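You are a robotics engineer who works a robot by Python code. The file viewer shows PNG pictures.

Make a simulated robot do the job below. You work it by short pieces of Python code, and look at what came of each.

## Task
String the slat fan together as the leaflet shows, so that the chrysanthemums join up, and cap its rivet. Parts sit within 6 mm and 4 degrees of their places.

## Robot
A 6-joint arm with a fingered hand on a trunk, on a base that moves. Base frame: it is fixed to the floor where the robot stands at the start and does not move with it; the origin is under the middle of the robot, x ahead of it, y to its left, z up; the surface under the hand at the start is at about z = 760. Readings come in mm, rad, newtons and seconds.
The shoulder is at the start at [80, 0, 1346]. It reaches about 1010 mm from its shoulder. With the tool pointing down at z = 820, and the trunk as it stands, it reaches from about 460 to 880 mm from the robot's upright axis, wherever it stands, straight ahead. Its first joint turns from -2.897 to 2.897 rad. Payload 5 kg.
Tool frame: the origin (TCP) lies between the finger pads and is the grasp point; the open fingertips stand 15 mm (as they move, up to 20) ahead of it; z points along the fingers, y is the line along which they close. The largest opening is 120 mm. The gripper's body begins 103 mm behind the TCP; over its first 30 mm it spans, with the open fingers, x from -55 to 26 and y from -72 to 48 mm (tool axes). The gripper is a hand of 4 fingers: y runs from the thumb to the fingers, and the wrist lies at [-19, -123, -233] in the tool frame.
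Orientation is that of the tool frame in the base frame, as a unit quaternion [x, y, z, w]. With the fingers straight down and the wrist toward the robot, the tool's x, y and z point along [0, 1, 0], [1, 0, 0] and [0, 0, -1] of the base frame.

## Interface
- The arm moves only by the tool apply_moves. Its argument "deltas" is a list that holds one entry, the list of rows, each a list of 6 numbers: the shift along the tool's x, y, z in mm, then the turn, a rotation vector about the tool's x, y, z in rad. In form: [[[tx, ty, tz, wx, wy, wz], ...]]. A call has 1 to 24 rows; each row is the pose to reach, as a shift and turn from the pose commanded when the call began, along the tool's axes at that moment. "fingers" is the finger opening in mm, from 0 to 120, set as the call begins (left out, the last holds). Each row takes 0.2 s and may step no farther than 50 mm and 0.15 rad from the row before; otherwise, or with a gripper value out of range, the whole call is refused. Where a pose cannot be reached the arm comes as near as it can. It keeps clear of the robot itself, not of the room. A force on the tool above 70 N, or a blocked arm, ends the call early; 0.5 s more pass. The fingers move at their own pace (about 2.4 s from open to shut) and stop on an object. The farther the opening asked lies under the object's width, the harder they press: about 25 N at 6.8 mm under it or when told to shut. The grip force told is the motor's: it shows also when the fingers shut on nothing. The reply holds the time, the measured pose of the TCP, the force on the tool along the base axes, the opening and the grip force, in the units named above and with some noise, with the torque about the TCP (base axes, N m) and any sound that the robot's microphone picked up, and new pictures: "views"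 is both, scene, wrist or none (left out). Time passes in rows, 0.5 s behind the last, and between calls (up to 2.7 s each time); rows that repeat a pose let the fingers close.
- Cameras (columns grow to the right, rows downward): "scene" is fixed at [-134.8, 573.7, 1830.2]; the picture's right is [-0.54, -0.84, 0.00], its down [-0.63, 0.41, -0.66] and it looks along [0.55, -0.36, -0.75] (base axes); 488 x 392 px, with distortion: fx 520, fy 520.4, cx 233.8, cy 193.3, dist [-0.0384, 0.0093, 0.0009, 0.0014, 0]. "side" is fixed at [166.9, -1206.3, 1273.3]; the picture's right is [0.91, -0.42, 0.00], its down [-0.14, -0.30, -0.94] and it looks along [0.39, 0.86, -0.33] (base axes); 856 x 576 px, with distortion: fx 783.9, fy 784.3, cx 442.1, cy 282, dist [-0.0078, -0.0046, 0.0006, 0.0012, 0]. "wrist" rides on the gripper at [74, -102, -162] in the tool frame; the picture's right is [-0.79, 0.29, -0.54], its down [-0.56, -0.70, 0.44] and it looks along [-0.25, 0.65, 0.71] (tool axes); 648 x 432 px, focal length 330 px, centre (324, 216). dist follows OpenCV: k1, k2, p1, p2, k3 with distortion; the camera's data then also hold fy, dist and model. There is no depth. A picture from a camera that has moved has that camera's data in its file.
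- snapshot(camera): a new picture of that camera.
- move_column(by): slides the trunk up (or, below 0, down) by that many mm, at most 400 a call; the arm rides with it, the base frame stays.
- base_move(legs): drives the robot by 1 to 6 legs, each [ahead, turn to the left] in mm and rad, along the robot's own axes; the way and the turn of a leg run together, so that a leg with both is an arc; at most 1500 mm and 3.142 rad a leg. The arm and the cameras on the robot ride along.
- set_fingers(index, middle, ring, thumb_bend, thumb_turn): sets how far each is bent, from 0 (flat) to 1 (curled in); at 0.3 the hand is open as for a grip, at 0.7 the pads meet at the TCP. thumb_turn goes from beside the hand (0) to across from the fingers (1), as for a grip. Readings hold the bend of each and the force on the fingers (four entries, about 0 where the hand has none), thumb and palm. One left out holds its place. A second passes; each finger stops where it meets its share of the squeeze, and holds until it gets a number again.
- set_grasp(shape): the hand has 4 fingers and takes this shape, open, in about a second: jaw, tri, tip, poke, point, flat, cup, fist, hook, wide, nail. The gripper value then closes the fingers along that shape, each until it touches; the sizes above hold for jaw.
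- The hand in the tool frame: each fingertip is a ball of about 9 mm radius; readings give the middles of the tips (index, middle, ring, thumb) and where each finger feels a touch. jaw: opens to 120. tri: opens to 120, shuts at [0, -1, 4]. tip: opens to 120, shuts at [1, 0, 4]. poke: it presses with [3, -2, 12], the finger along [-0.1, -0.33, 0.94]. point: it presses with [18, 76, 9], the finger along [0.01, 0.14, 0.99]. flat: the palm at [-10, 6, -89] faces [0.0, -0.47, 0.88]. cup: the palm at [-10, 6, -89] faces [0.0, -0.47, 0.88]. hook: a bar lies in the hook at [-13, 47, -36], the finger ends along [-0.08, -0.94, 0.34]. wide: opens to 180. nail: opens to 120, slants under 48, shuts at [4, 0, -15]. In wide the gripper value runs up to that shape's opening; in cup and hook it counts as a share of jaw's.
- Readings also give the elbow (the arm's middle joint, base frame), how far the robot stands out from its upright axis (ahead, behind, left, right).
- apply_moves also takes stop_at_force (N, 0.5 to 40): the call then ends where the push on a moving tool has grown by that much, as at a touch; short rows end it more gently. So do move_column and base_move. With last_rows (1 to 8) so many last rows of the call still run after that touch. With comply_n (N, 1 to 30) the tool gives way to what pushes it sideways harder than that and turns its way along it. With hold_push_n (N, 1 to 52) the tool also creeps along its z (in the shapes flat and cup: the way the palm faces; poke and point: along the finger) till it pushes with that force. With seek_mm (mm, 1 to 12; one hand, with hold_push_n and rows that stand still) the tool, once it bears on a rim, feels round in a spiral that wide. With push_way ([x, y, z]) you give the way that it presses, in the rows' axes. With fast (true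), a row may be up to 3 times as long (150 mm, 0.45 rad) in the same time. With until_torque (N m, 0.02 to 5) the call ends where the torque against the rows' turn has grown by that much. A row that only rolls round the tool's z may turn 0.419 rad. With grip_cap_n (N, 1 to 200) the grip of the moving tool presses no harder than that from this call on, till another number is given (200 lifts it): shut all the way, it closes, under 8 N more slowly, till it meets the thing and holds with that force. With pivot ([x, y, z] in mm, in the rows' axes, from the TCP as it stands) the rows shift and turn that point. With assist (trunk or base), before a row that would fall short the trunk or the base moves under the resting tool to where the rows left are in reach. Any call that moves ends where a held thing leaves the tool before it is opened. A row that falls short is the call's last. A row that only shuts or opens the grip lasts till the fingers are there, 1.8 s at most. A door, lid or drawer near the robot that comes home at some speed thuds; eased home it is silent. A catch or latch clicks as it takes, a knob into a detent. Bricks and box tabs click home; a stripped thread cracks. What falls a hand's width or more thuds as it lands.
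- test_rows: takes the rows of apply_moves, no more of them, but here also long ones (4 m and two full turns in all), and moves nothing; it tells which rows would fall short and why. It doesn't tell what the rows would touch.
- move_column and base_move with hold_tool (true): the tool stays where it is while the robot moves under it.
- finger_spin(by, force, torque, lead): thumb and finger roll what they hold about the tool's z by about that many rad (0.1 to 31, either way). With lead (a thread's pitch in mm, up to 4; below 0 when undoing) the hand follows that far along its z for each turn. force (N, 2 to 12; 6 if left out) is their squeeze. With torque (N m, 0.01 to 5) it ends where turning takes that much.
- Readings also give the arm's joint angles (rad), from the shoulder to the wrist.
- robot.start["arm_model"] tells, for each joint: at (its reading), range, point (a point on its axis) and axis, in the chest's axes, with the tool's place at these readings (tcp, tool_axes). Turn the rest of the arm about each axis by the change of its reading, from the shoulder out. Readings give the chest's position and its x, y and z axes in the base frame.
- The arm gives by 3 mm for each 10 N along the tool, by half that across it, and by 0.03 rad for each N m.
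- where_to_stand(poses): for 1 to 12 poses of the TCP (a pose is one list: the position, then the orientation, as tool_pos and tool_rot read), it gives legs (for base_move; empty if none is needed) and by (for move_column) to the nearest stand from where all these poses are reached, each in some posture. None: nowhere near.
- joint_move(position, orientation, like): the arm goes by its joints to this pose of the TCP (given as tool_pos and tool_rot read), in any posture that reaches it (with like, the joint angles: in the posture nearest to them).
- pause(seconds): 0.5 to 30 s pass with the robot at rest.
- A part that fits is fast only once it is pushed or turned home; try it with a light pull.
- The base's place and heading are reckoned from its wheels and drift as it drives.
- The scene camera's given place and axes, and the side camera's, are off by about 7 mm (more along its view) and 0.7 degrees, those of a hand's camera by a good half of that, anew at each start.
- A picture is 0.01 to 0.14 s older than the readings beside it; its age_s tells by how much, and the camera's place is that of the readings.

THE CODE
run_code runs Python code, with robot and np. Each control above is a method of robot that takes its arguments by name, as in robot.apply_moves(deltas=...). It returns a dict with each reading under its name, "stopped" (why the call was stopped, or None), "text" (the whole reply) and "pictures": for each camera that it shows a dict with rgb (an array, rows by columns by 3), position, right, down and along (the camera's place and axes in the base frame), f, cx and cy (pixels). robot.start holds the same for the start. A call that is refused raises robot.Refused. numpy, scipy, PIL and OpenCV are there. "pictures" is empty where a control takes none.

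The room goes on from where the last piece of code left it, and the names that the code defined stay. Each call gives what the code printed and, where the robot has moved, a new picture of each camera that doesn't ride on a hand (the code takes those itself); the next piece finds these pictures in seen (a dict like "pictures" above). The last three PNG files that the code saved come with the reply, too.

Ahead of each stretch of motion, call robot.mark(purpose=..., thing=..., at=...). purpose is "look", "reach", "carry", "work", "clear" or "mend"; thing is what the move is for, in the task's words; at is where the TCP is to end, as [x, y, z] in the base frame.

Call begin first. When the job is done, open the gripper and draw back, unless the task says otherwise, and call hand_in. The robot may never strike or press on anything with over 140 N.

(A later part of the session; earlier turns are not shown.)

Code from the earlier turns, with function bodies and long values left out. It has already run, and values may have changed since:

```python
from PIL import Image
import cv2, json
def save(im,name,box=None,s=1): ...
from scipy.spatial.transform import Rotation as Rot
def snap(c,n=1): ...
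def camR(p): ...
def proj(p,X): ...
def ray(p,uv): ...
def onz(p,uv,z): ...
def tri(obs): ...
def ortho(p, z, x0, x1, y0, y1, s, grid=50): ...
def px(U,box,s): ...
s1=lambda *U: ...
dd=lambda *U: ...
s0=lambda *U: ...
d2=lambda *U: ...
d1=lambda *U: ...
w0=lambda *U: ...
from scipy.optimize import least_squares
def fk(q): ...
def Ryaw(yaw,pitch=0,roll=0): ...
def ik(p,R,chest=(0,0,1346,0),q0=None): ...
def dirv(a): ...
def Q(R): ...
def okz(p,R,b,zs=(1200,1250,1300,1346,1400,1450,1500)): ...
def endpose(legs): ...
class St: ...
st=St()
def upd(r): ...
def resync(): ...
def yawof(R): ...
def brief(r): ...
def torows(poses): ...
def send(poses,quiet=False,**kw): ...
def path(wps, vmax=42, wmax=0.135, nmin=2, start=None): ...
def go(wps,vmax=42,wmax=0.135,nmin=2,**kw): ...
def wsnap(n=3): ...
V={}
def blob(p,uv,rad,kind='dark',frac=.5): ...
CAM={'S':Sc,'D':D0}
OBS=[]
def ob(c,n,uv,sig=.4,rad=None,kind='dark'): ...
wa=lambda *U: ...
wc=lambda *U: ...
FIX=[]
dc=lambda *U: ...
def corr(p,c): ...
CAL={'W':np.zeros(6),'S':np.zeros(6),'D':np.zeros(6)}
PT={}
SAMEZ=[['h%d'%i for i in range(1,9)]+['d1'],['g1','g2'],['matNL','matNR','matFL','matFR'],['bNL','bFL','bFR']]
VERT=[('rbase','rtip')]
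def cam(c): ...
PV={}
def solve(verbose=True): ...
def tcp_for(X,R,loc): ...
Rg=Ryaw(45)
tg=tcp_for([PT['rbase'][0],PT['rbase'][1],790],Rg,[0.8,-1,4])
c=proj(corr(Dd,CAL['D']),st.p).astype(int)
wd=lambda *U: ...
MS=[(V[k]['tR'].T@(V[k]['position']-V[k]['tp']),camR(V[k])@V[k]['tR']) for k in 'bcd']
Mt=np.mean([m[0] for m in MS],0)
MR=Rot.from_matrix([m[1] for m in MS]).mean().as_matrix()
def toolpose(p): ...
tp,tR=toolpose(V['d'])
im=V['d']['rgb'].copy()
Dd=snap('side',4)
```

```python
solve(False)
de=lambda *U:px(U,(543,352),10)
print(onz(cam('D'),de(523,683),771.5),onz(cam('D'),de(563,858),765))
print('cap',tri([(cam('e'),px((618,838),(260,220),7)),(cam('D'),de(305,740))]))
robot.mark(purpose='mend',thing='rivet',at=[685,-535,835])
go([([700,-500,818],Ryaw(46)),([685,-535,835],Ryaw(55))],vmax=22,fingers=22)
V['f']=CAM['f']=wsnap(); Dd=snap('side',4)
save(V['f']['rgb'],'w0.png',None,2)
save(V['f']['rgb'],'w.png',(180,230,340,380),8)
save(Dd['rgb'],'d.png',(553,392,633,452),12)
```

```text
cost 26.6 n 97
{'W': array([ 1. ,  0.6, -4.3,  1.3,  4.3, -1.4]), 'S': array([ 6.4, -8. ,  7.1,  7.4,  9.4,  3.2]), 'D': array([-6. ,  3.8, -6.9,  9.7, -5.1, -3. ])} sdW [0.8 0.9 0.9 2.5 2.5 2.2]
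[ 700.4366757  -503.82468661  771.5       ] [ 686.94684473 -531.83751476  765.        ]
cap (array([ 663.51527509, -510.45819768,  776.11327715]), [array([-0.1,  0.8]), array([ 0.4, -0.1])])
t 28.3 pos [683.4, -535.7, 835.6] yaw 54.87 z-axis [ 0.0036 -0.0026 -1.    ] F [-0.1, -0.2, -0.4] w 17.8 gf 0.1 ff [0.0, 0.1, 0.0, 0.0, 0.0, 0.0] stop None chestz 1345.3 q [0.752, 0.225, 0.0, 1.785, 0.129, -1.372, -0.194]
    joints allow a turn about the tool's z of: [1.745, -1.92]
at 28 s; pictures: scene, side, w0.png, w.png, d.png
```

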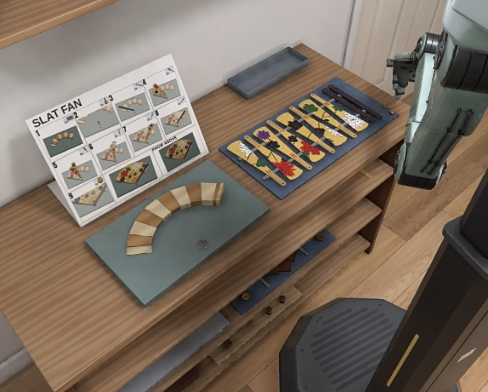

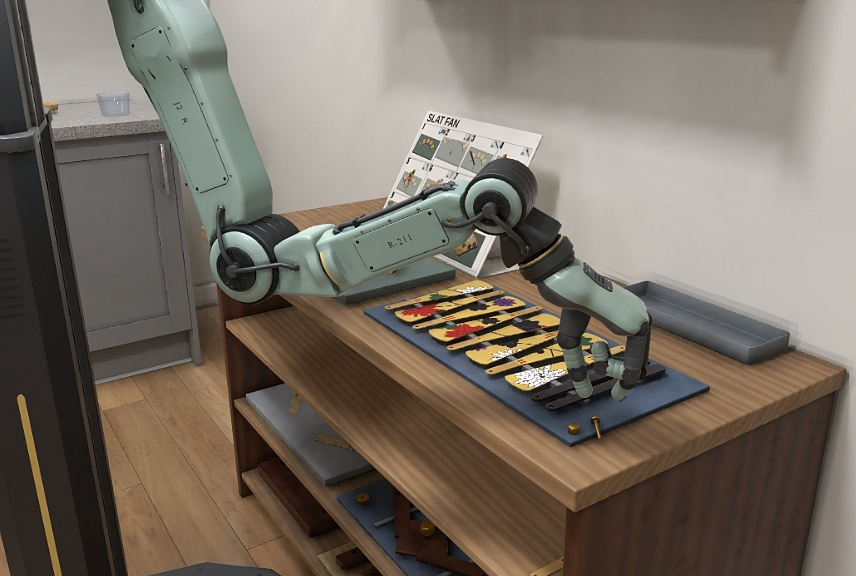

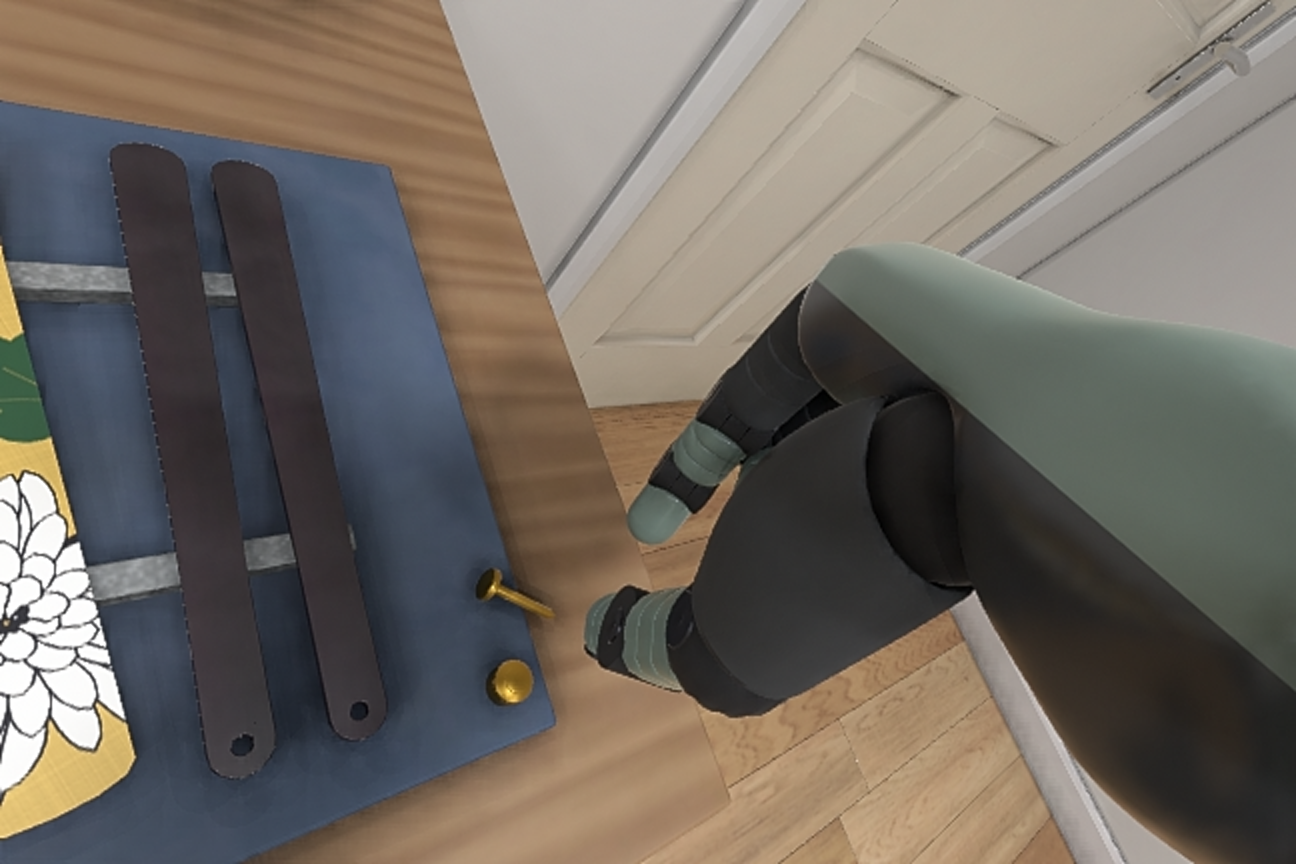

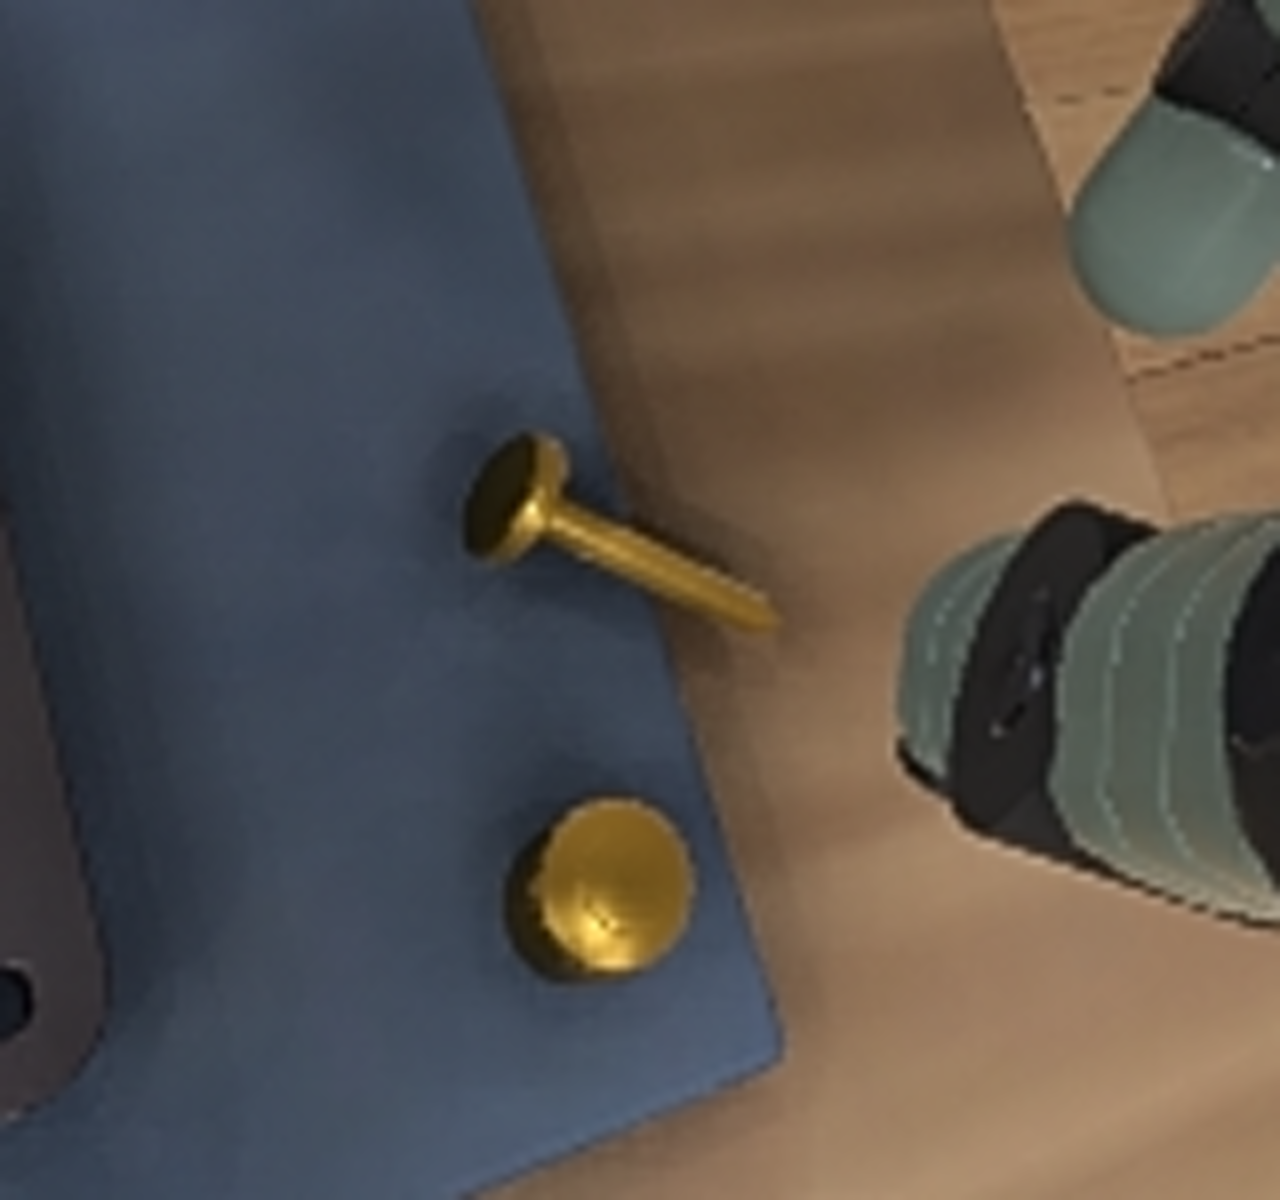

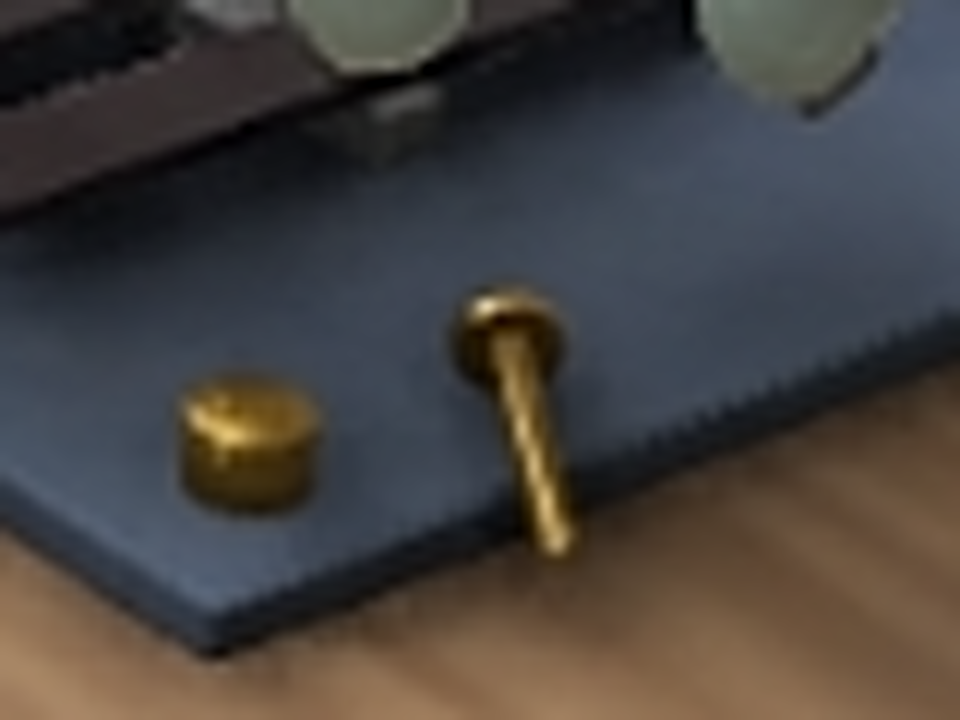

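```python
wf=lambda *U:px(U,(180,230),8); df=lambda *U:px(U,(553,392),12)
ob('f','g1',w0(242,745),.5); ob('f','g2',w0(359,711),.5); ob('f','matNR',wf(783,1058),.4); ob('f','matFR',w0(389,166),.6); ob('d','matFR',w0(429,137),.6)
OBS[:]=[o for o in OBS if not(o[1]=='cap') and not(o[0]=='D' and o[1]=='matNR')]
ob('f','cap',wf(618,885),.4); ob('D','cap',df(250,410),.4); ob('e','cap',px((620,838),(260,220),7),.5); ob('D','matNR',df(210,622),.4)
solve(False)
for n in ('cap','g1','g2','matNR','matFR','h1'): print(n,PT[n].round(1))
J,e=tri([(cam('f'),wf(532,506)),(cam('D'),df(508,338))]); print(J,e)
T,e=tri([(cam('f'),wf(779,622)),(cam('D'),df(561,553))]); print(T,e)
ax=(T-J)/np.linalg.norm(T-J); print(ax,np.linalg.norm(T-J),np.degrees(np.arctan2(ax[1],ax[0])),np.degrees(np.arcsin(ax[2])))
print('head dia',np.linalg.norm(wf(478,560)-wf(535,432))/330*np.linalg.norm(J-cam('f')['position'])*0.98,'shaft',np.linalg.norm(wf(640,541)-wf(622,574))/330*np.linalg.norm(J-cam('f')['position']))
save(ortho(cam('f'),779,640,890,-560,-380,5,10),'o1.png')
save(ortho(cam('f'),768,640,740,-570,-450,10,10),'o2.png')
```

```text
cost 33.8 n 109
{'W': array([ 1.2,  0.8, -3.7,  1.6,  2.7, -3.3]), 'S': array([ 4.9, -9. ,  8.6,  7.6,  8.3,  1.6]), 'D': array([-7.2,  3.8, -6. ,  9.8, -6.6, -3.8])} sdW [0.8 0.8 0.9 2.3 2.4 2. ]
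cap [ 663.1 -511.1  776.1]
g1 [ 658.9 -431.6  779.2]
g2 [ 662.2 -460.8  779.1]
matNR [ 646.9 -529.   765.5]
matFR [ 902.6 -488.8  765.6]
h1 [ 625.3 -241.5  777.7]
[ 696.60732011 -508.52586659  774.78784724] [array([ 0.1, -0.3]), array([-0.2,  0.1])]
[ 685.08211153 -535.09800061  766.69479431] [array([-0.,  0.]), array([ 0., -0.])]
[-0.38323663 -0.88357752 -0.26911048] 30.073347742946087 -113.44796389781521 -15.611341873146337
head dia 13.01404347920158 shaft 3.562574256237343
at 28 s; pictures: o1.png, o2.png
```

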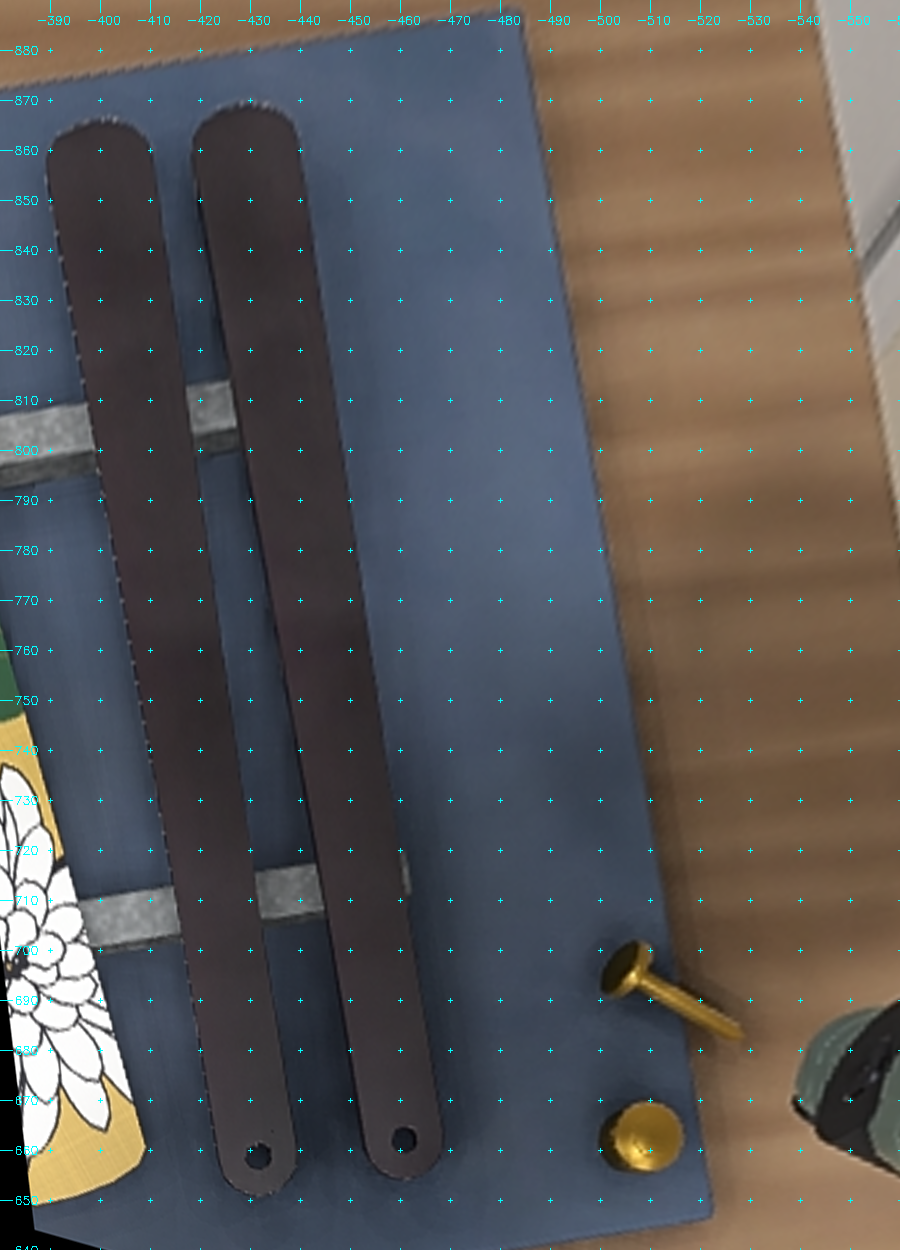

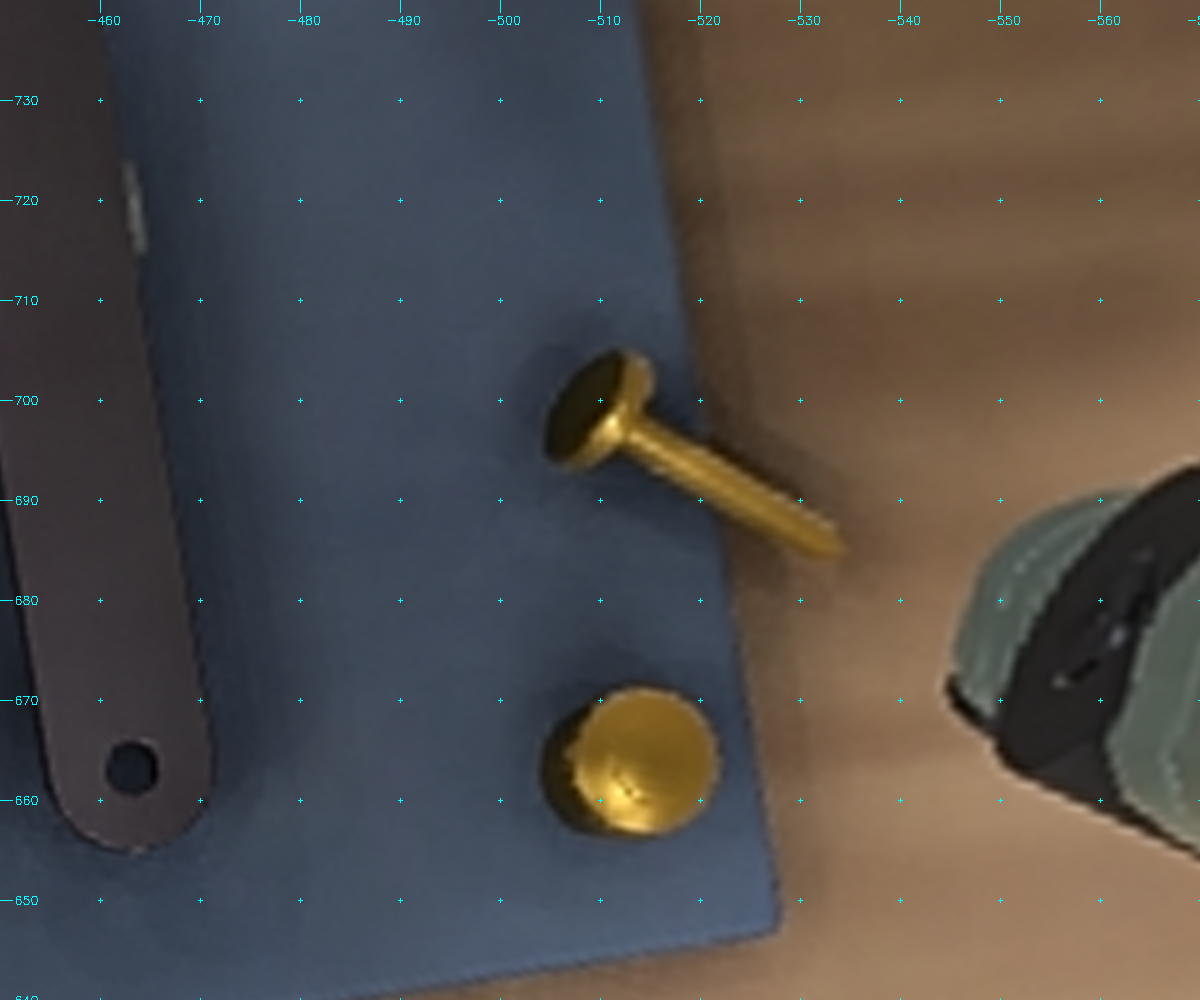

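```python
def locate():
    p=robot.snapshot(camera='wrist')['pictures']['wrist']
    st.p,st.R=toolpose(p); resync(); return p
def mv(wps,quiet=False,**kw):
    tgt=wps[-1]
    r=go(wps,quiet=quiet,**kw); locate()
    if not quiet: print('   at',st.p.round(2),'err',(st.p-np.array(tgt[0])).round(2),'rot err deg',np.degrees(Rot.from_matrix(st.R@tgt[1].T).as_rotvec()).round(2))
    return r
def look(name=None,n=3):
    p=wsnap(n); p['tp'],p['tR']=toolpose(p)
    if name: V[name]=CAM[name]=p
    return p
def cw(p): return corr(p,CAL['W'])
def zoom(p,X,name,hw=60,hh=45,s=10,marks=()):
    c=np.round(proj(p,X)).astype(int); H,W=p['rgb'].shape[:2]
    x0=int(np.clip(c[0]-hw,0,W-2*hw)); y0=int(np.clip(c[1]-hh,0,H-2*hh))
    im=cv2.resize(p['rgb'][y0:y0+2*hh,x0:x0+2*hw],None,fx=s,fy=s,interpolation=cv2.INTER_CUBIC)
    for m in marks:
        u=(proj(p,m)-[x0,y0]+.5)*s-.5; cv2.drawMarker(im,tuple(int(round(a)) for a in u),(0,255,255),cv2.MARKER_CROSS,9,1)
    if name: Image.fromarray(im).save(name); print(name,'box',(x0,y0),'s',s)
    return im
locate(); print(st.p,yawof(st.R))
hd=dirv(66.6); Rg=Ryaw(63)
B0=np.r_[(J-12*hd)[:2],778.5]+0.5*dirv(-23.4)
tg=tcp_for(B0,Rg,[1.2,-1.5,4.2]); print(tg)
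robot.mark(purpose='mend',thing='rivet',at=tg.tolist())
mv([(tg+[0,0,14],Rg)],vmax=20,fingers=5)
print(st.r['fingertips'])
p=look('g'); Dd=snap('side',4)
zoom(cw(p),J,'w.png',70,55,9,[J,T,st.p+st.R@np.array([1.2,-1.5,4.2])-[0,0,14]]); zoom(corr(Dd,CAL['D']),st.p,'d.png',50,45);
```

```text
[ 684.05320124 -533.62006084  834.3324645 ] 54.96251004502535
[ 693.09214392 -521.48768963  782.7       ]
t 29.5 pos [693.3, -522.9, 797.5] yaw 63.03 z-axis [ 0.0024  0.0038 -1.    ] F [-0.3, 0.3, 0.3] w 2.8 gf 0.0 ff [0.1, 0.1, 0.0, 0.0, 0.1, 0.0] stop None chestz 1345.3 q [0.754, 0.216, 0.0, 1.684, 0.222, -1.293, -0.351]
    joints allow a turn about the tool's z of: [2.269, -2.094]
   at [ 694.4  -523.73  796.8 ] err [ 1.31 -2.24  0.1 ] rot err deg [-0.03  0.11  0.22]
[[1.8, 11.5, 5.2], [-11.2, -5.1, -55.4], [-32.5, -8.4, -65.2], [0.5, -11.5, 4.2]]
w.png box (215, 232) s 9
d.png box (552, 365) s 10
at 29 s; pictures: scene, side, w.png, d.png
```

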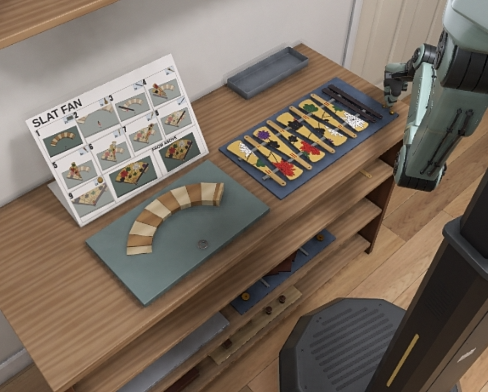

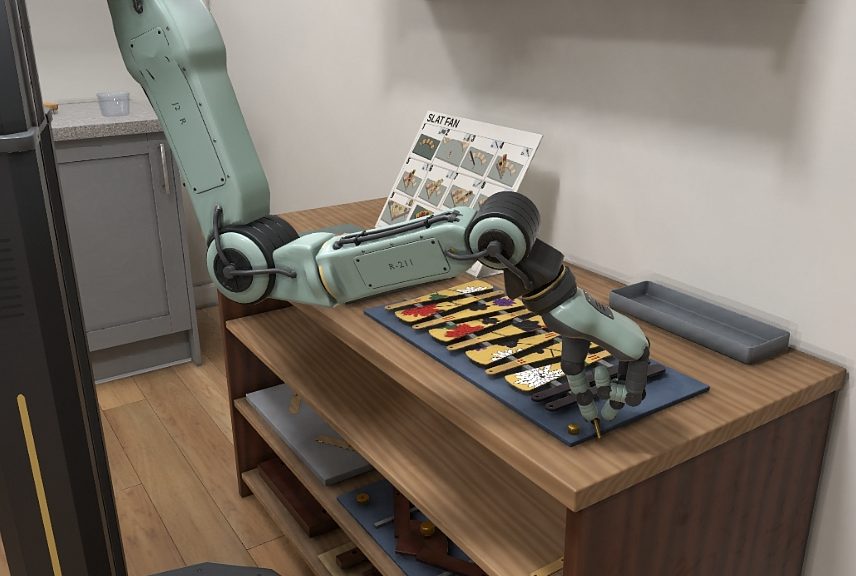

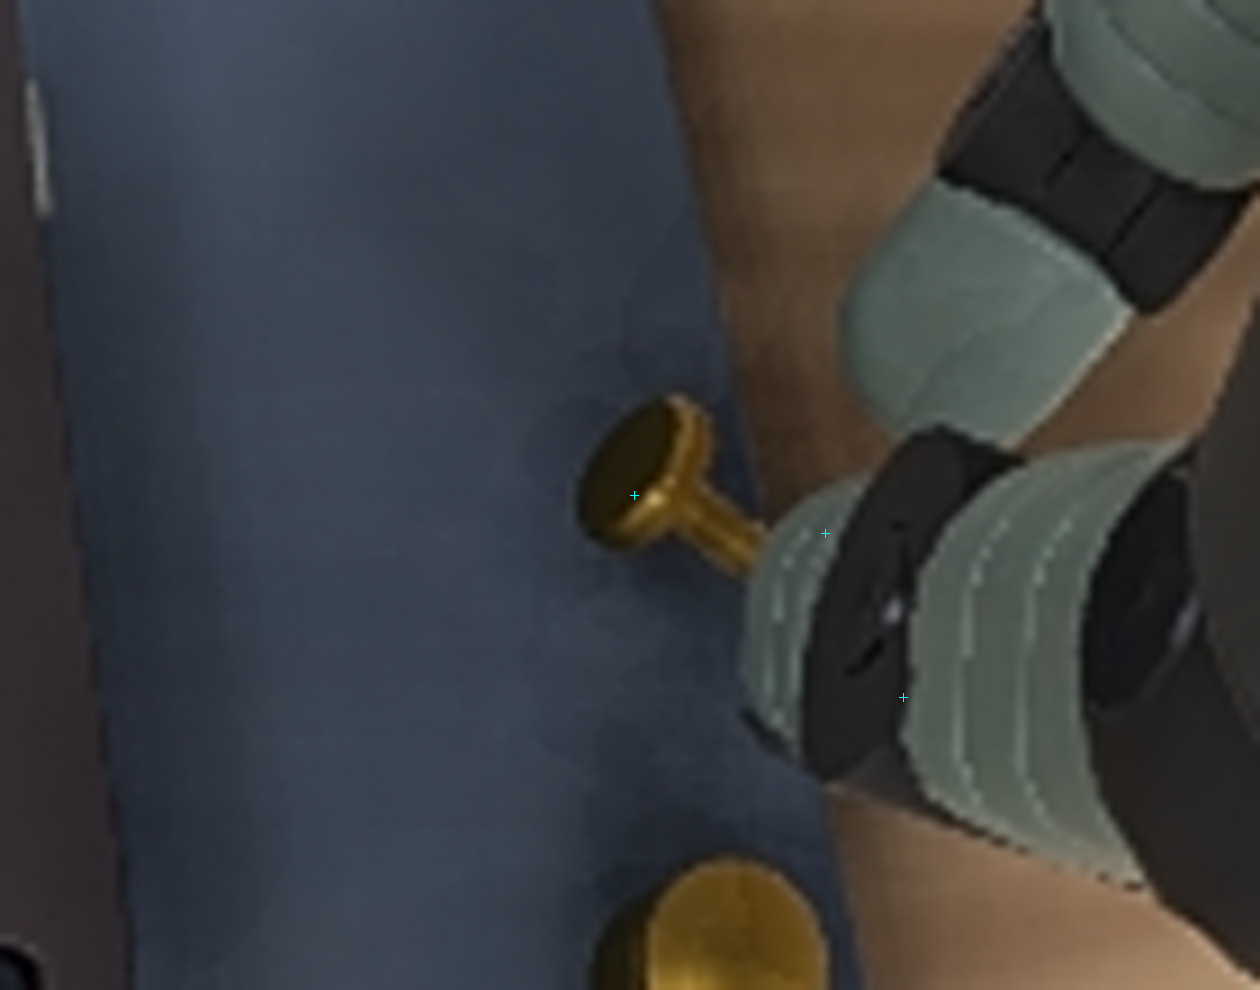

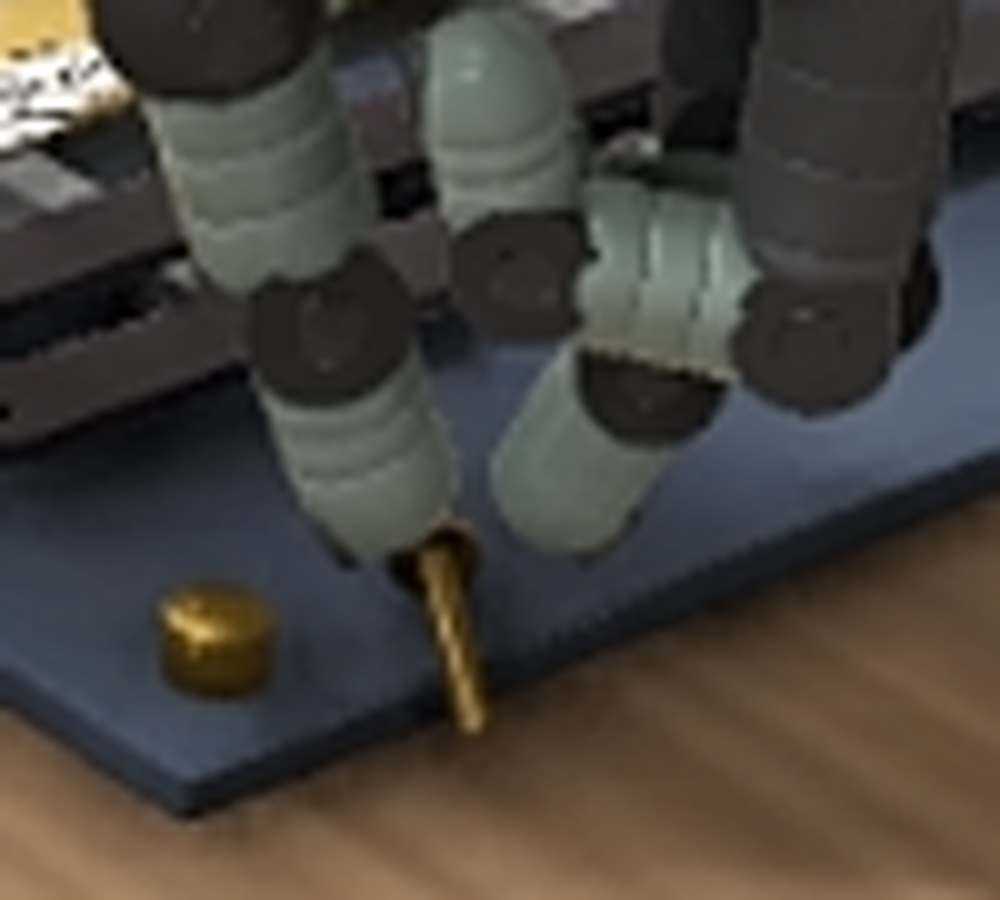

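```python
import time
for i in range(3):
    p=robot.snapshot(camera='wrist')['pictures']['wrist']; print('snap',toolpose(p)[0].round(2),p['age_s']); time.sleep(0.5)
L=[]
for i in range(5):
    r=robot.pause(seconds=0.5); p=robot.snapshot(camera='wrist')['pictures']['wrist']
    a,b=toolpose(p); L.append((r,p))
    print(r['time'],r['tool_pos'],r['tool_rot'],a.round(2),Rot.from_matrix(b).as_quat().round(4),r['joint angles'],r['chest position'],r['fingertips'][0],r['fingertips'][3],r['gripper_width'], blob(p,px((735,940),(215,232),9),14,'bright').round(2))
```

```text
snap [ 694.4  -523.73  796.8 ] 0.099
snap [ 694.4  -523.73  796.8 ] 0.099
snap [ 694.4  -523.73  796.8 ] 0.099
30.0 [693.0, -522.5, 796.7] [0.853, 0.523, 0.002, -0.001] [ 694.22 -523.6   797.28] [ 8.518e-01  5.239e-01 -6.000e-04 -3.000e-04] [0.756, 0.216, 0.0, 1.688, 0.222, -1.295, -0.351] [183.3, -142.9, 1345.3] [1.8, 11.5, 5.2] [0.5, -11.5, 4.2] 2.8 [291.74 345.97]
30.5 [693.1, -522.4, 796.7] [0.853, 0.523, 0.002, -0.001] [ 694.2  -523.58  797.27] [ 8.518e-01  5.238e-01 -6.000e-04 -4.000e-04] [0.756, 0.215, 0.0, 1.688, 0.222, -1.295, -0.351] [183.3, -142.9, 1345.3] [1.8, 11.5, 5.2] [0.5, -11.5, 4.2] 2.8 [291.66 345.96]
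31.0 [693.1, -522.4, 796.7] [0.853, 0.523, 0.002, -0.001] [ 694.2  -523.59  797.27] [ 8.518e-01  5.238e-01 -6.000e-04 -4.000e-04] [0.756, 0.216, 0.0, 1.688, 0.222, -1.295, -0.351] [183.3, -142.9, 1345.3] [1.8, 11.5, 5.2] [0.5, -11.5, 4.2] 2.8 [291.79 346.01]
31.5 [693.1, -522.5, 796.7] [0.853, 0.523, 0.002, -0.001] [ 694.2  -523.59  797.27] [ 8.518e-01  5.238e-01 -6.000e-04 -4.000e-04] [0.756, 0.216, 0.0, 1.688, 0.222, -1.295, -0.351] [183.3, -142.9, 1345.3] [1.8, 11.5, 5.2] [0.5, -11.5, 4.2] 2.8 [291.81 346.02]
32.0 [693.1, -522.4, 796.7] [0.853, 0.523, 0.002, -0.001] [ 694.2  -523.59  797.27] [ 8.518e-01  5.238e-01 -6.000e-04 -4.000e-04] [0.756, 0.216, 0.0, 1.688, 0.222, -1.295, -0.351] [183.3, -142.9, 1345.3] [1.8, 11.5, 5.2] [0.5, -11.5, 4.2] 2.8 [291.73 346.05]
at 32 s; pictures: scene, side
```

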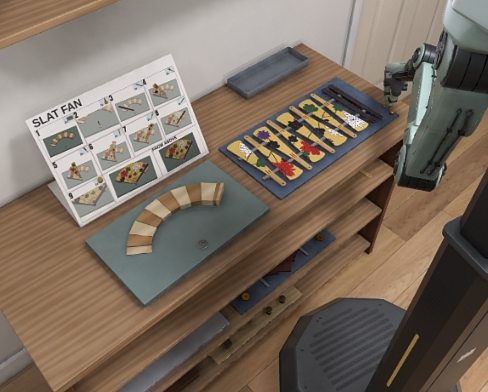

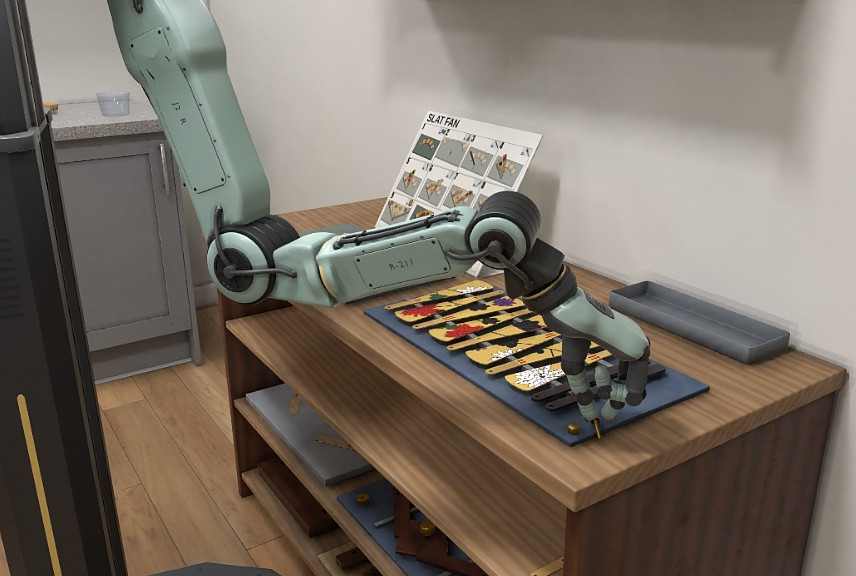

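```python
CMD={'b':(np.array([715,-230,915.]),Ryaw(90)),'c':(np.array([672,-478,868.]),Ryaw(45)),'d':(np.array([702.83,-496.96,794]),Ryaw(45)),'e':(np.array([702.83,-496.96,794]),Ryaw(45)),'f':(np.array([685,-535,835.]),Ryaw(55))}
fp,fR=toolpose(V['f']); G_R=CMD['f'][1]@fR.T
CMD['g']=(CMD['f'][0]+G_R@(tg+[0,0,14]-fp),G_R@Rg)
V['g']=CAM['g']=look(); V['g']['tp']=np.array(L[-1][0]['tool_pos']); V['g']['tR']=Rot.from_quat(L[-1][0]['tool_rot']).as_matrix()
MS=[(V[k]['tR'].T@(V[k]['position']-V[k]['tp']),camR(V[k])@V[k]['tR']) for k in 'bcdfg']
Mt=np.mean([m[0] for m in MS],0); MR=Rot.from_matrix([m[1] for m in MS]).mean().as_matrix(); print(Mt)
def setpose(p,tp,tR):
    q=dict(p); q['position']=tp+tR@Mt; q['right'],q['down'],q['along']=MR@tR.T; q['P']=tp; q['RR']=tR; return q
def fuse(ps,w=None):
    w=np.ones(len(ps)) if w is None else np.array(w,float)
    return np.average([a for a,b in ps],0,w),Rot.from_matrix([b for a,b in ps]).mean(w).as_matrix()
for k in 'bcdefg':
    a=toolpose(V[k]); b=(V[k]['tp'],V[k]['tR']); c=CMD[k]
    print(k,(a[0]-c[0]).round(1),(b[0]-c[0]).round(1),(1000*Rot.from_matrix(a[1]@c[1].T).as_rotvec()).round(1),(1000*Rot.from_matrix(b[1]@c[1].T).as_rotvec()).round(1))
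save(V['g']['rgb'],'w.png',None,2)
```

```text
[  74.36839369 -101.7686353  -162.16646177]
b [-0.5 -0.6 -0.1] [-0.9  0.3  0.5] [ 1.6  1.2 -6.6] [ 1.4  1.4 -2.8]
c [-1.1  0.4 -0.3] [-0.3  0.4 -0.3] [-1.4 -1.8  1.2] [-2.6  1.1  0.5]
d [-1.2  1.1 -0.5] [-1.3  0.6 -1.5] [ 0.6 -0.7  1.1] [0.  0.  0.5]
e [-1.2  1.2 -0.4] [-1.4  0.7 -1.4] [ 0.  -1.2  1.1] [0.  0.  0.5]
f [-1.3  1.2 -0.5] [-1.6 -0.7  0.6] [-2.6 -3.1 -1.5] [-2.6 -3.6 -2.2]
g [-0. -1.  0.] [-0.9  0.3 -0.7] [-2.4 -1.6  1.6] [ 0.4 -4.3 -0.2]
at 32 s; pictures: w.png
```

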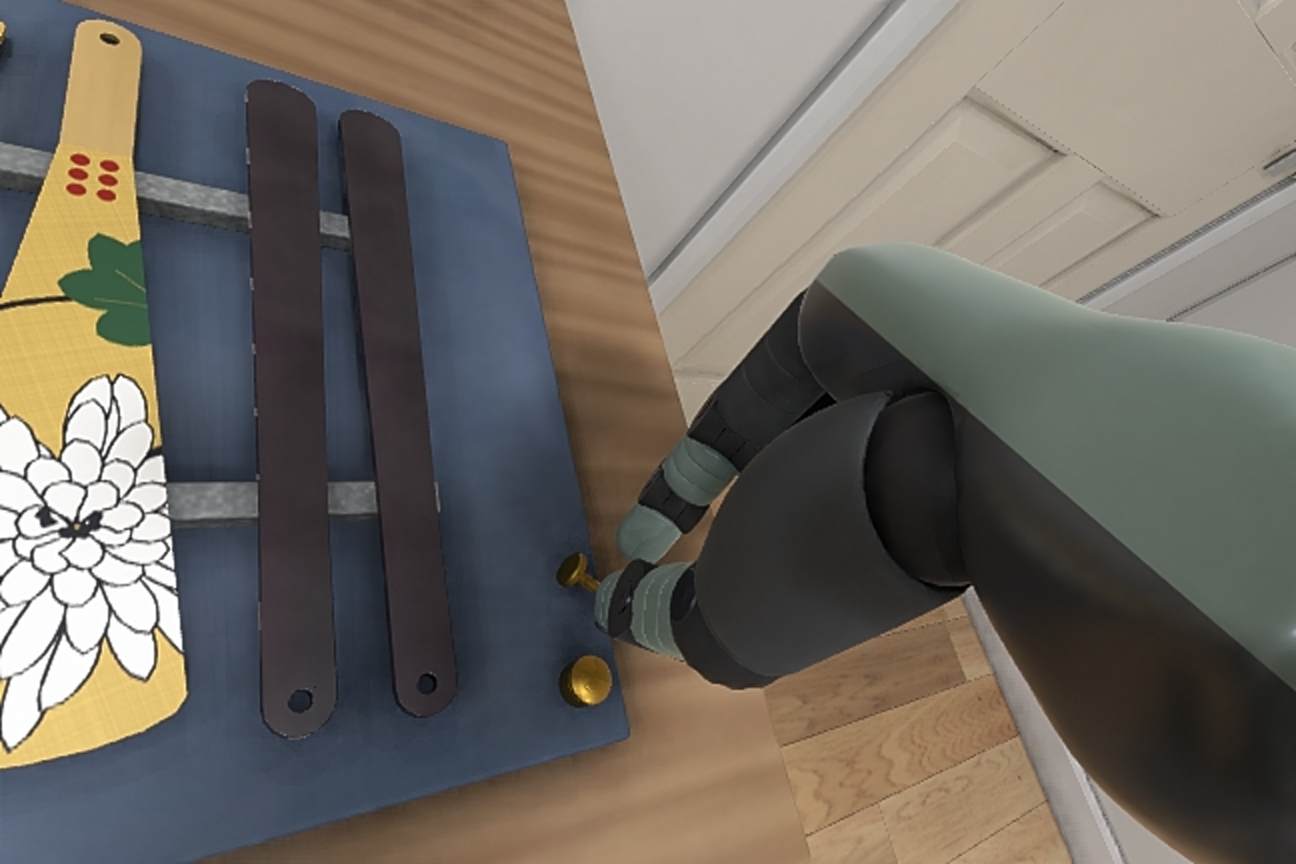

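```python
OFF=np.array([-1,0.4,-0.4]); OFFR=Rot.from_rotvec([-0.001,-0.001,0]).as_matrix()
for k in 'bcdefg':
    f_=fuse([toolpose(V[k]),(V[k]['tp'],V[k]['tR']),(CMD[k][0]+OFF,OFFR@CMD[k][1])],[1,1,1.5]); CAM[k]=setpose(V[k],*f_)
CAM['a']=setpose(V['a'],*toolpose(V['a']))
ob('g','g1',w0(301,700),.4); ob('g','g2',w0(427,683),.4); ob('g','h6',w0(110,39),.3,7); ob('g','matFR',w0(507,142),.6); ob('g','matNR',w0(629,736),.5); ob('g','cap',w0(591,680),.5)
for nm,(c_,d_,g_) in dict(d6a=((111,361),(17,314),(80,160)),d6b=((134,358),(52,311),(111,166)),d6c=((123,387),(31,353),(76,189)),d6d=((144,385),(66,349),(107,194))).items():
    ob('c',nm,w0(*c_),.25,4,'red'); ob('d',nm,w0(*d_),.25,6,'red'); ob('g',nm,w0(*g_),.25,5,'red'); SAMEZ[0].append(nm)
ob('f','J',wf(532,506),.5); ob('g','J',px((672,492),(215,232),9),.6); ob('D','J',df(508,338),.4)
ob('f','T',wf(779,622),.5); ob('D','T',df(561,553),.4)
TFIX=[('c',V['c']['tips'][0]*[0,1,0]+[1.5,0,4.8],wc(1113,199),1.5),('d',np.array([1.8,17.2,4.8]),wd(583,378),1.5),('g',np.array([1.8,11.3,4.8]),px((965,335),(215,232),9),1.5)]  # fingertip seen by the hand camera (tool frame)
dg=lambda *U:px(U,(552,365),10); dD=lambda *U:px(U,(543,352),10)
XFIX=[('c','D',[1.5,22,4.8],dc(652,630),.8),('c','D',[.3,-25,3],dc(413,590),.8),('d','D',[1.8,17.2,4.8],dD(640,545),.7),('d','D',[.3,-18.5,3.9],dD(355,500),.7),('g','D',[1.8,11.3,4.8],dg(560,485),.7),('g','D',[.4,-11.7,4.1],dg(385,485),.7)]
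def wcam(c,d,W):
    p=CAM[c]; R=cv2.Rodrigues(np.array(d[3:],float)/1000)[0]@p['RR']; return corr(setpose(p,p['P']+d[:3],R),W)
def cam(c): return corr(CAM[c],CAL[c]) if c in ('S','D') else wcam(c,PV.get(c,np.zeros(6)),CAL['W'])
PV.clear()
def solve(verbose=True,show=()):
    cnt={}
    for o in OBS: cnt[o[1]]=cnt.get(o[1],0)+1
    names=sorted(n for n in cnt if cnt[n]>1)
    for n in names:
        if n not in PT: PT[n]=tri([(cam(o[0]),o[2]) for o in OBS if o[1]==n])[0]
    wv=sorted({o[0] for o in OBS if o[0] not in ('S','D')})
    x0=np.r_[CAL['W'],CAL['S'],CAL['D'],np.concatenate([PV.get(c,np.zeros(6)) for c in wv]),np.concatenate([PT[n] for n in names])]
    o0=18+6*len(wv); ni={n:i for i,n in enumerate(names)}; by={}
    for o in OBS:
        if o[1] in ni: by.setdefault(o[0],[]).append(o)
    byA={c:([ni[o[1]] for o in os],np.array([o[2] for o in os]),np.array([[o[3]] for o in os])) for c,os in by.items()}
    def f(x):
        X=x[o0:].reshape(-1,3); res=[x[:3]/3,x[3:6]/6,x[6:9]/12,x[9:12]/12,x[12:15]/12,x[15:18]/12]
        cs={'S':corr(CAM['S'],x[6:12]),'D':corr(CAM['D'],x[12:18])}
        for i,c in enumerate(wv):
            d=x[18+6*i:24+6*i]; cs[c]=wcam(c,d,x[:6]); res+= [d[:3]/(.9 if c=='a' else .5),d[3:]/(2.5 if c=='a' else 1.5)]
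        for c,(ii,uv,sg) in byA.items(): res.append(((proj(cs[c],X[ii])-uv)/sg).ravel())
        for c,Xt,uv,s in TFIX: res.append((proj(cs[c],cs[c]['P']+cs[c]['RR']@Xt)-uv)/s)
        for c,c2,Xt,uv,s in XFIX: res.append((proj(cs[c2],cs[c]['P']+cs[c]['RR']@np.array(Xt))-uv)/s)
        for g in SAMEZ:
            z=np.array([X[ni[n],2] for n in g if n in ni]); res.append((z-z.mean())/.15)
        for a,b in VERT:
            if a in ni and b in ni: res.append((X[ni[a]]-X[ni[b]])[:2]/.1)
        return np.concatenate(res)
    s=least_squares(f,x0,loss='soft_l1',f_scale=2,max_nfev=25); x=s.x
    sd=np.sqrt(np.diag(np.linalg.inv(s.jac.T@s.jac)))
    CAL['W'],CAL['S'],CAL['D']=x[:6],x[6:12],x[12:18]
    for i,c in enumerate(wv): PV[c]=x[18+6*i:24+6*i]
    for n in names: PT[n]=x[o0+3*ni[n]:o0+3*ni[n]+3]
    print('cost',round(s.cost,1),'n',len(s.fun)-len(x)); print({k:v.round(1) for k,v in CAL.items()},'sdW',sd[:6].round(1))
    print({c:PV[c].round(1).tolist() for c in wv})
    for n in names:
        if verbose or n in show: print(n,PT[n].round(1),sd[o0+3*ni[n]:o0+3*ni[n]+3].round(1),[(o[0],(proj(cam(o[0]),PT[n])-o[2]).round(1).tolist()) for o in OBS if o[1]==n])
    if verbose:
        print([(proj(cam(c),cam(c)['P']+cam(c)['RR']@Xt)-uv).round(1) for c,Xt,uv,s_ in TFIX],[(proj(cam(c2),cam(c)['P']+cam(c)['RR']@np.array(Xt))-uv).round(1) for c,c2,Xt,uv,s_ in XFIX])
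solve()
g=cam('g'); print(g['P'],yawof(g['RR']))
for n in ('J','T','cap'): print(n,(g['RR'].T@(PT[n]-g['P'])).round(1))
```

```text
cost 29.7 n 151
{'W': array([ 1.5, -0.3, -4.7,  3.9,  3.5, -1.7]), 'S': array([ 5.7, -7.9,  5.5,  7.3,  8.7,  3.8]), 'D': array([-3.8,  4. , -8.7,  9.2, -3.3, -3.4])} sdW [0.8 0.7 0.8 2.4 2.8 2.4]
{'a': [0.3, -0.3, 0.1, 0.1, -0.4, -0.0], 'b': [-0.0, 0.3, -0.1, 0.4, 0.3, 0.3], 'c': [0.1, -0.4, -0.3, -0.5, 0.3, 0.5], 'd': [-0.2, 0.1, 1.1, 0.4, -0.3, 0.8], 'e': [-0.4, 0.1, -0.0, 0.0, 0.0, -0.1], 'f': [0.6, -0.3, -0.1, -0.2, 0.0, -1.3], 'g': [-0.0, 0.3, -0.3, 0.1, 0.1, -0.3]}
J [ 696.5 -509.4  775.5] [0.6 0.6 0.7] [('f', [0.6, 0.1]), ('g', [-0.6, -0.4]), ('D', [-0.2, 0.1])]
T [ 685.3 -535.8  767.2] [0.6 0.7 0.7] [('f', [-0.0, 0.0]), ('D', [0.0, -0.0])]
bFL [706.3 478.7 779.3] [2.6 2.7 1.5] [('S', [-0.0, 0.4]), ('D', [0.3, 0.5])]
bFR [786.5  78.1 779.3] [1.5 1.2 1.4] [('S', [0.4, 0.0]), ('D', [-0.1, -0.5]), ('a', [0.0, -0.1])]
bNL [468.5 430.3 779.3] [2.4 2.5 1.5] [('S', [-0.1, -0.2]), ('D', [-0.2, 0.1])]
cap [ 663.1 -511.8  776.4] [0.5 0.6 0.7] [('f', [-0.2, 0.1]), ('D', [-0.1, 0.1]), ('e', [0.0, 0.3]), ('g', [0.3, -0.5])]
d1 [ 677.2 -230.5  778.3] [0.7 0.7 0.7] [('S', [0.2, 0.3]), ('D', [-0.4, 0.1]), ('b', [0.0, -0.0])]
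d6a [ 803.8 -357.3  778.3] [0.7 0.8 0.7] [('c', [0.0, 0.0]), ('d', [-0.0, -0.0]), ('g', [0.0, -0.0])]
d6b [ 804.8 -363.7  778.3] [0.7 0.8 0.7] [('c', [0.0, 0.0]), ('d', [-0.0, -0.0]), ('g', [0.0, -0.0])]
d6c [ 793.  -359.1  778.3] [0.6 0.8 0.7] [('c', [0.0, 0.0]), ('d', [-0.0, -0.0]), ('g', [0.0, 0.0])]
d6d [ 794.  -365.4  778.3] [0.6 0.8 0.7] [('c', [0.0, 0.0]), ('d', [-0.0, -0.0]), ('g', [0.0, 0.0])]
g1 [ 659.1 -432.   779.6] [0.5 0.5 0.6] [('S', [0.2, 0.4]), ('D', [0.0, 0.1]), ('c', [0.0, 0.0]), ('d', [0.1, -0.1]), ('f', [-0.0, -0.2]), ('g', [-0.2, 0.1])]
g2 [ 662.4 -461.3  779.6] [0.5 0.5 0.6] [('S', [-0.2, 0.3]), ('D', [-0.0, -0.1]), ('c', [0.1, 0.0]), ('d', [0.0, -0.1]), ('f', [-0.2, -0.2]), ('g', [-0.0, 0.1])]
h1 [ 624.7 -241.5  778.3] [0.8 0.9 0.7] [('S', [-0.0, -0.3]), ('D', [-0.1, 0.0])]
h2 [805.7 -65.5 778.3] [1.  1.  0.7] [('S', [0.0, -0.1]), ('D', [-0.2, -0.2]), ('b', [0.1, -0.0])]
h3 [ 825.7 -160.   778.3] [0.9 0.9 0.7] [('S', [-0.2, -0.1]), ('D', [0.1, -0.1]), ('b', [-0.0, 0.1])]
h4 [ 640.8 -338.   778.3] [0.7 0.9 0.7] [('S', [-0.0, 0.1]), ('D', [0.0, 0.0])]
h5 [599.3 -48.8 778.3] [1.1 1.2 0.7] [('S', [0.1, 0.1]), ('D', [0.1, -0.1])]
h6 [ 856.1 -352.2  778.3] [0.8 0.9 0.7] [('D', [-0.0, -0.0]), ('a', [0.1, -0.0]), ('c', [0.1, -0.0]), ('S', [0.0, 0.1]), ('g', [-0.1, -0.1])]
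h7 [ 842.6 -256.6  778.3] [0.8 0.8 0.7] [('S', [0.2, 0.4]), ('D', [0.2, 0.2]), ('a', [-0.0, -0.0]), ('b', [-0.1, -0.1])]
h8 [ 609.6 -146.   778.3] [0.8 0.8 0.7] [('S', [0.0, -0.1]), ('D', [0.0, 0.2]), ('b', [-0.0, -0.0])]
lBL [766.3 470.8 764. ] [2.9 2.9 2.4] [('S', [0.0, 0.1]), ('D', [0.1, -0.1])]
lBR [821.9  54.1 764.5] [1.5 1.2 1.4] [('S', [0.2, 0.3]), ('D', [0.0, 0.2]), ('a', [0.2, -0.1]), ('b', [-0.1, -0.1])]
lTR [ 970.7   74.8 1025.2] [2.3 2.4 1.8] [('S', [-0.0, -0.2]), ('D', [-0.1, 0.1])]
matFL [820.2  24.1 766.1] [1.3 1.2 0.7] [('S', [-0.3, -0.5]), ('a', [0.3, 0.2]), ('b', [-0.1, -0.0])]
matFR [ 903.  -488.8  766.2] [1.  0.9 0.7] [('S', [-0.1, -0.2]), ('D', [0.1, 0.2]), ('a', [-0.4, 0.1]), ('c', [-0.8, -0.3]), ('f', [0.2, 0.4]), ('d', [0.2, -0.1]), ('g', [-0.0, 0.3])]
matNL [565.5 -17.6 766.1] [1.4 1.8 0.7] [('S', [0.1, 0.3]), ('D', [0.1, -0.0])]
matNR [ 647.1 -529.8  766.1] [0.5 0.6 0.7] [('S', [0.2, 0.3]), ('f', [-0.0, -0.1]), ('D', [0.1, -0.3]), ('g', [0.1, 0.3])]
rbase [ 702.7 -496.7  770.3] [0.5 0.6 0.8] [('S', [-0.1, -0.2]), ('D', [-0.1, -0.1]), ('c', [-0.3, -0.1]), ('d', [0.5, 0.7])]
ring [539.4 237.5 783.2] [2.  2.2 1.7] [('S', [0.0, 0.1]), ('D', [0.0, -0.0])]
rtip [ 702.7 -496.7  800.5] [0.5 0.6 0.8] [('S', [-0.3, -0.3]), ('D', [0.2, 0.5]), ('c', [-0.4, -0.2]), ('d', [0.3, -0.1])]
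[array([-1.9,  3.2]), array([0.4, 0.3]), array([0.4, 0.2])] [array([-1. , -0.1]), array([1.1, 0.3]), array([-0.2, -0.1]), array([-0.1, -0.3]), array([ 1. , -0.2]), array([-0.1, -0.4])]
[ 693.22570301 -522.49613128  796.76940135] 63.04109481964819
J [13.1 -2.9 21.3]
T [-15.6  -1.   29.5]
cap [ -4.1 -31.7  20.4]
at 32 s; pictures: none, as the robot has not moved
```

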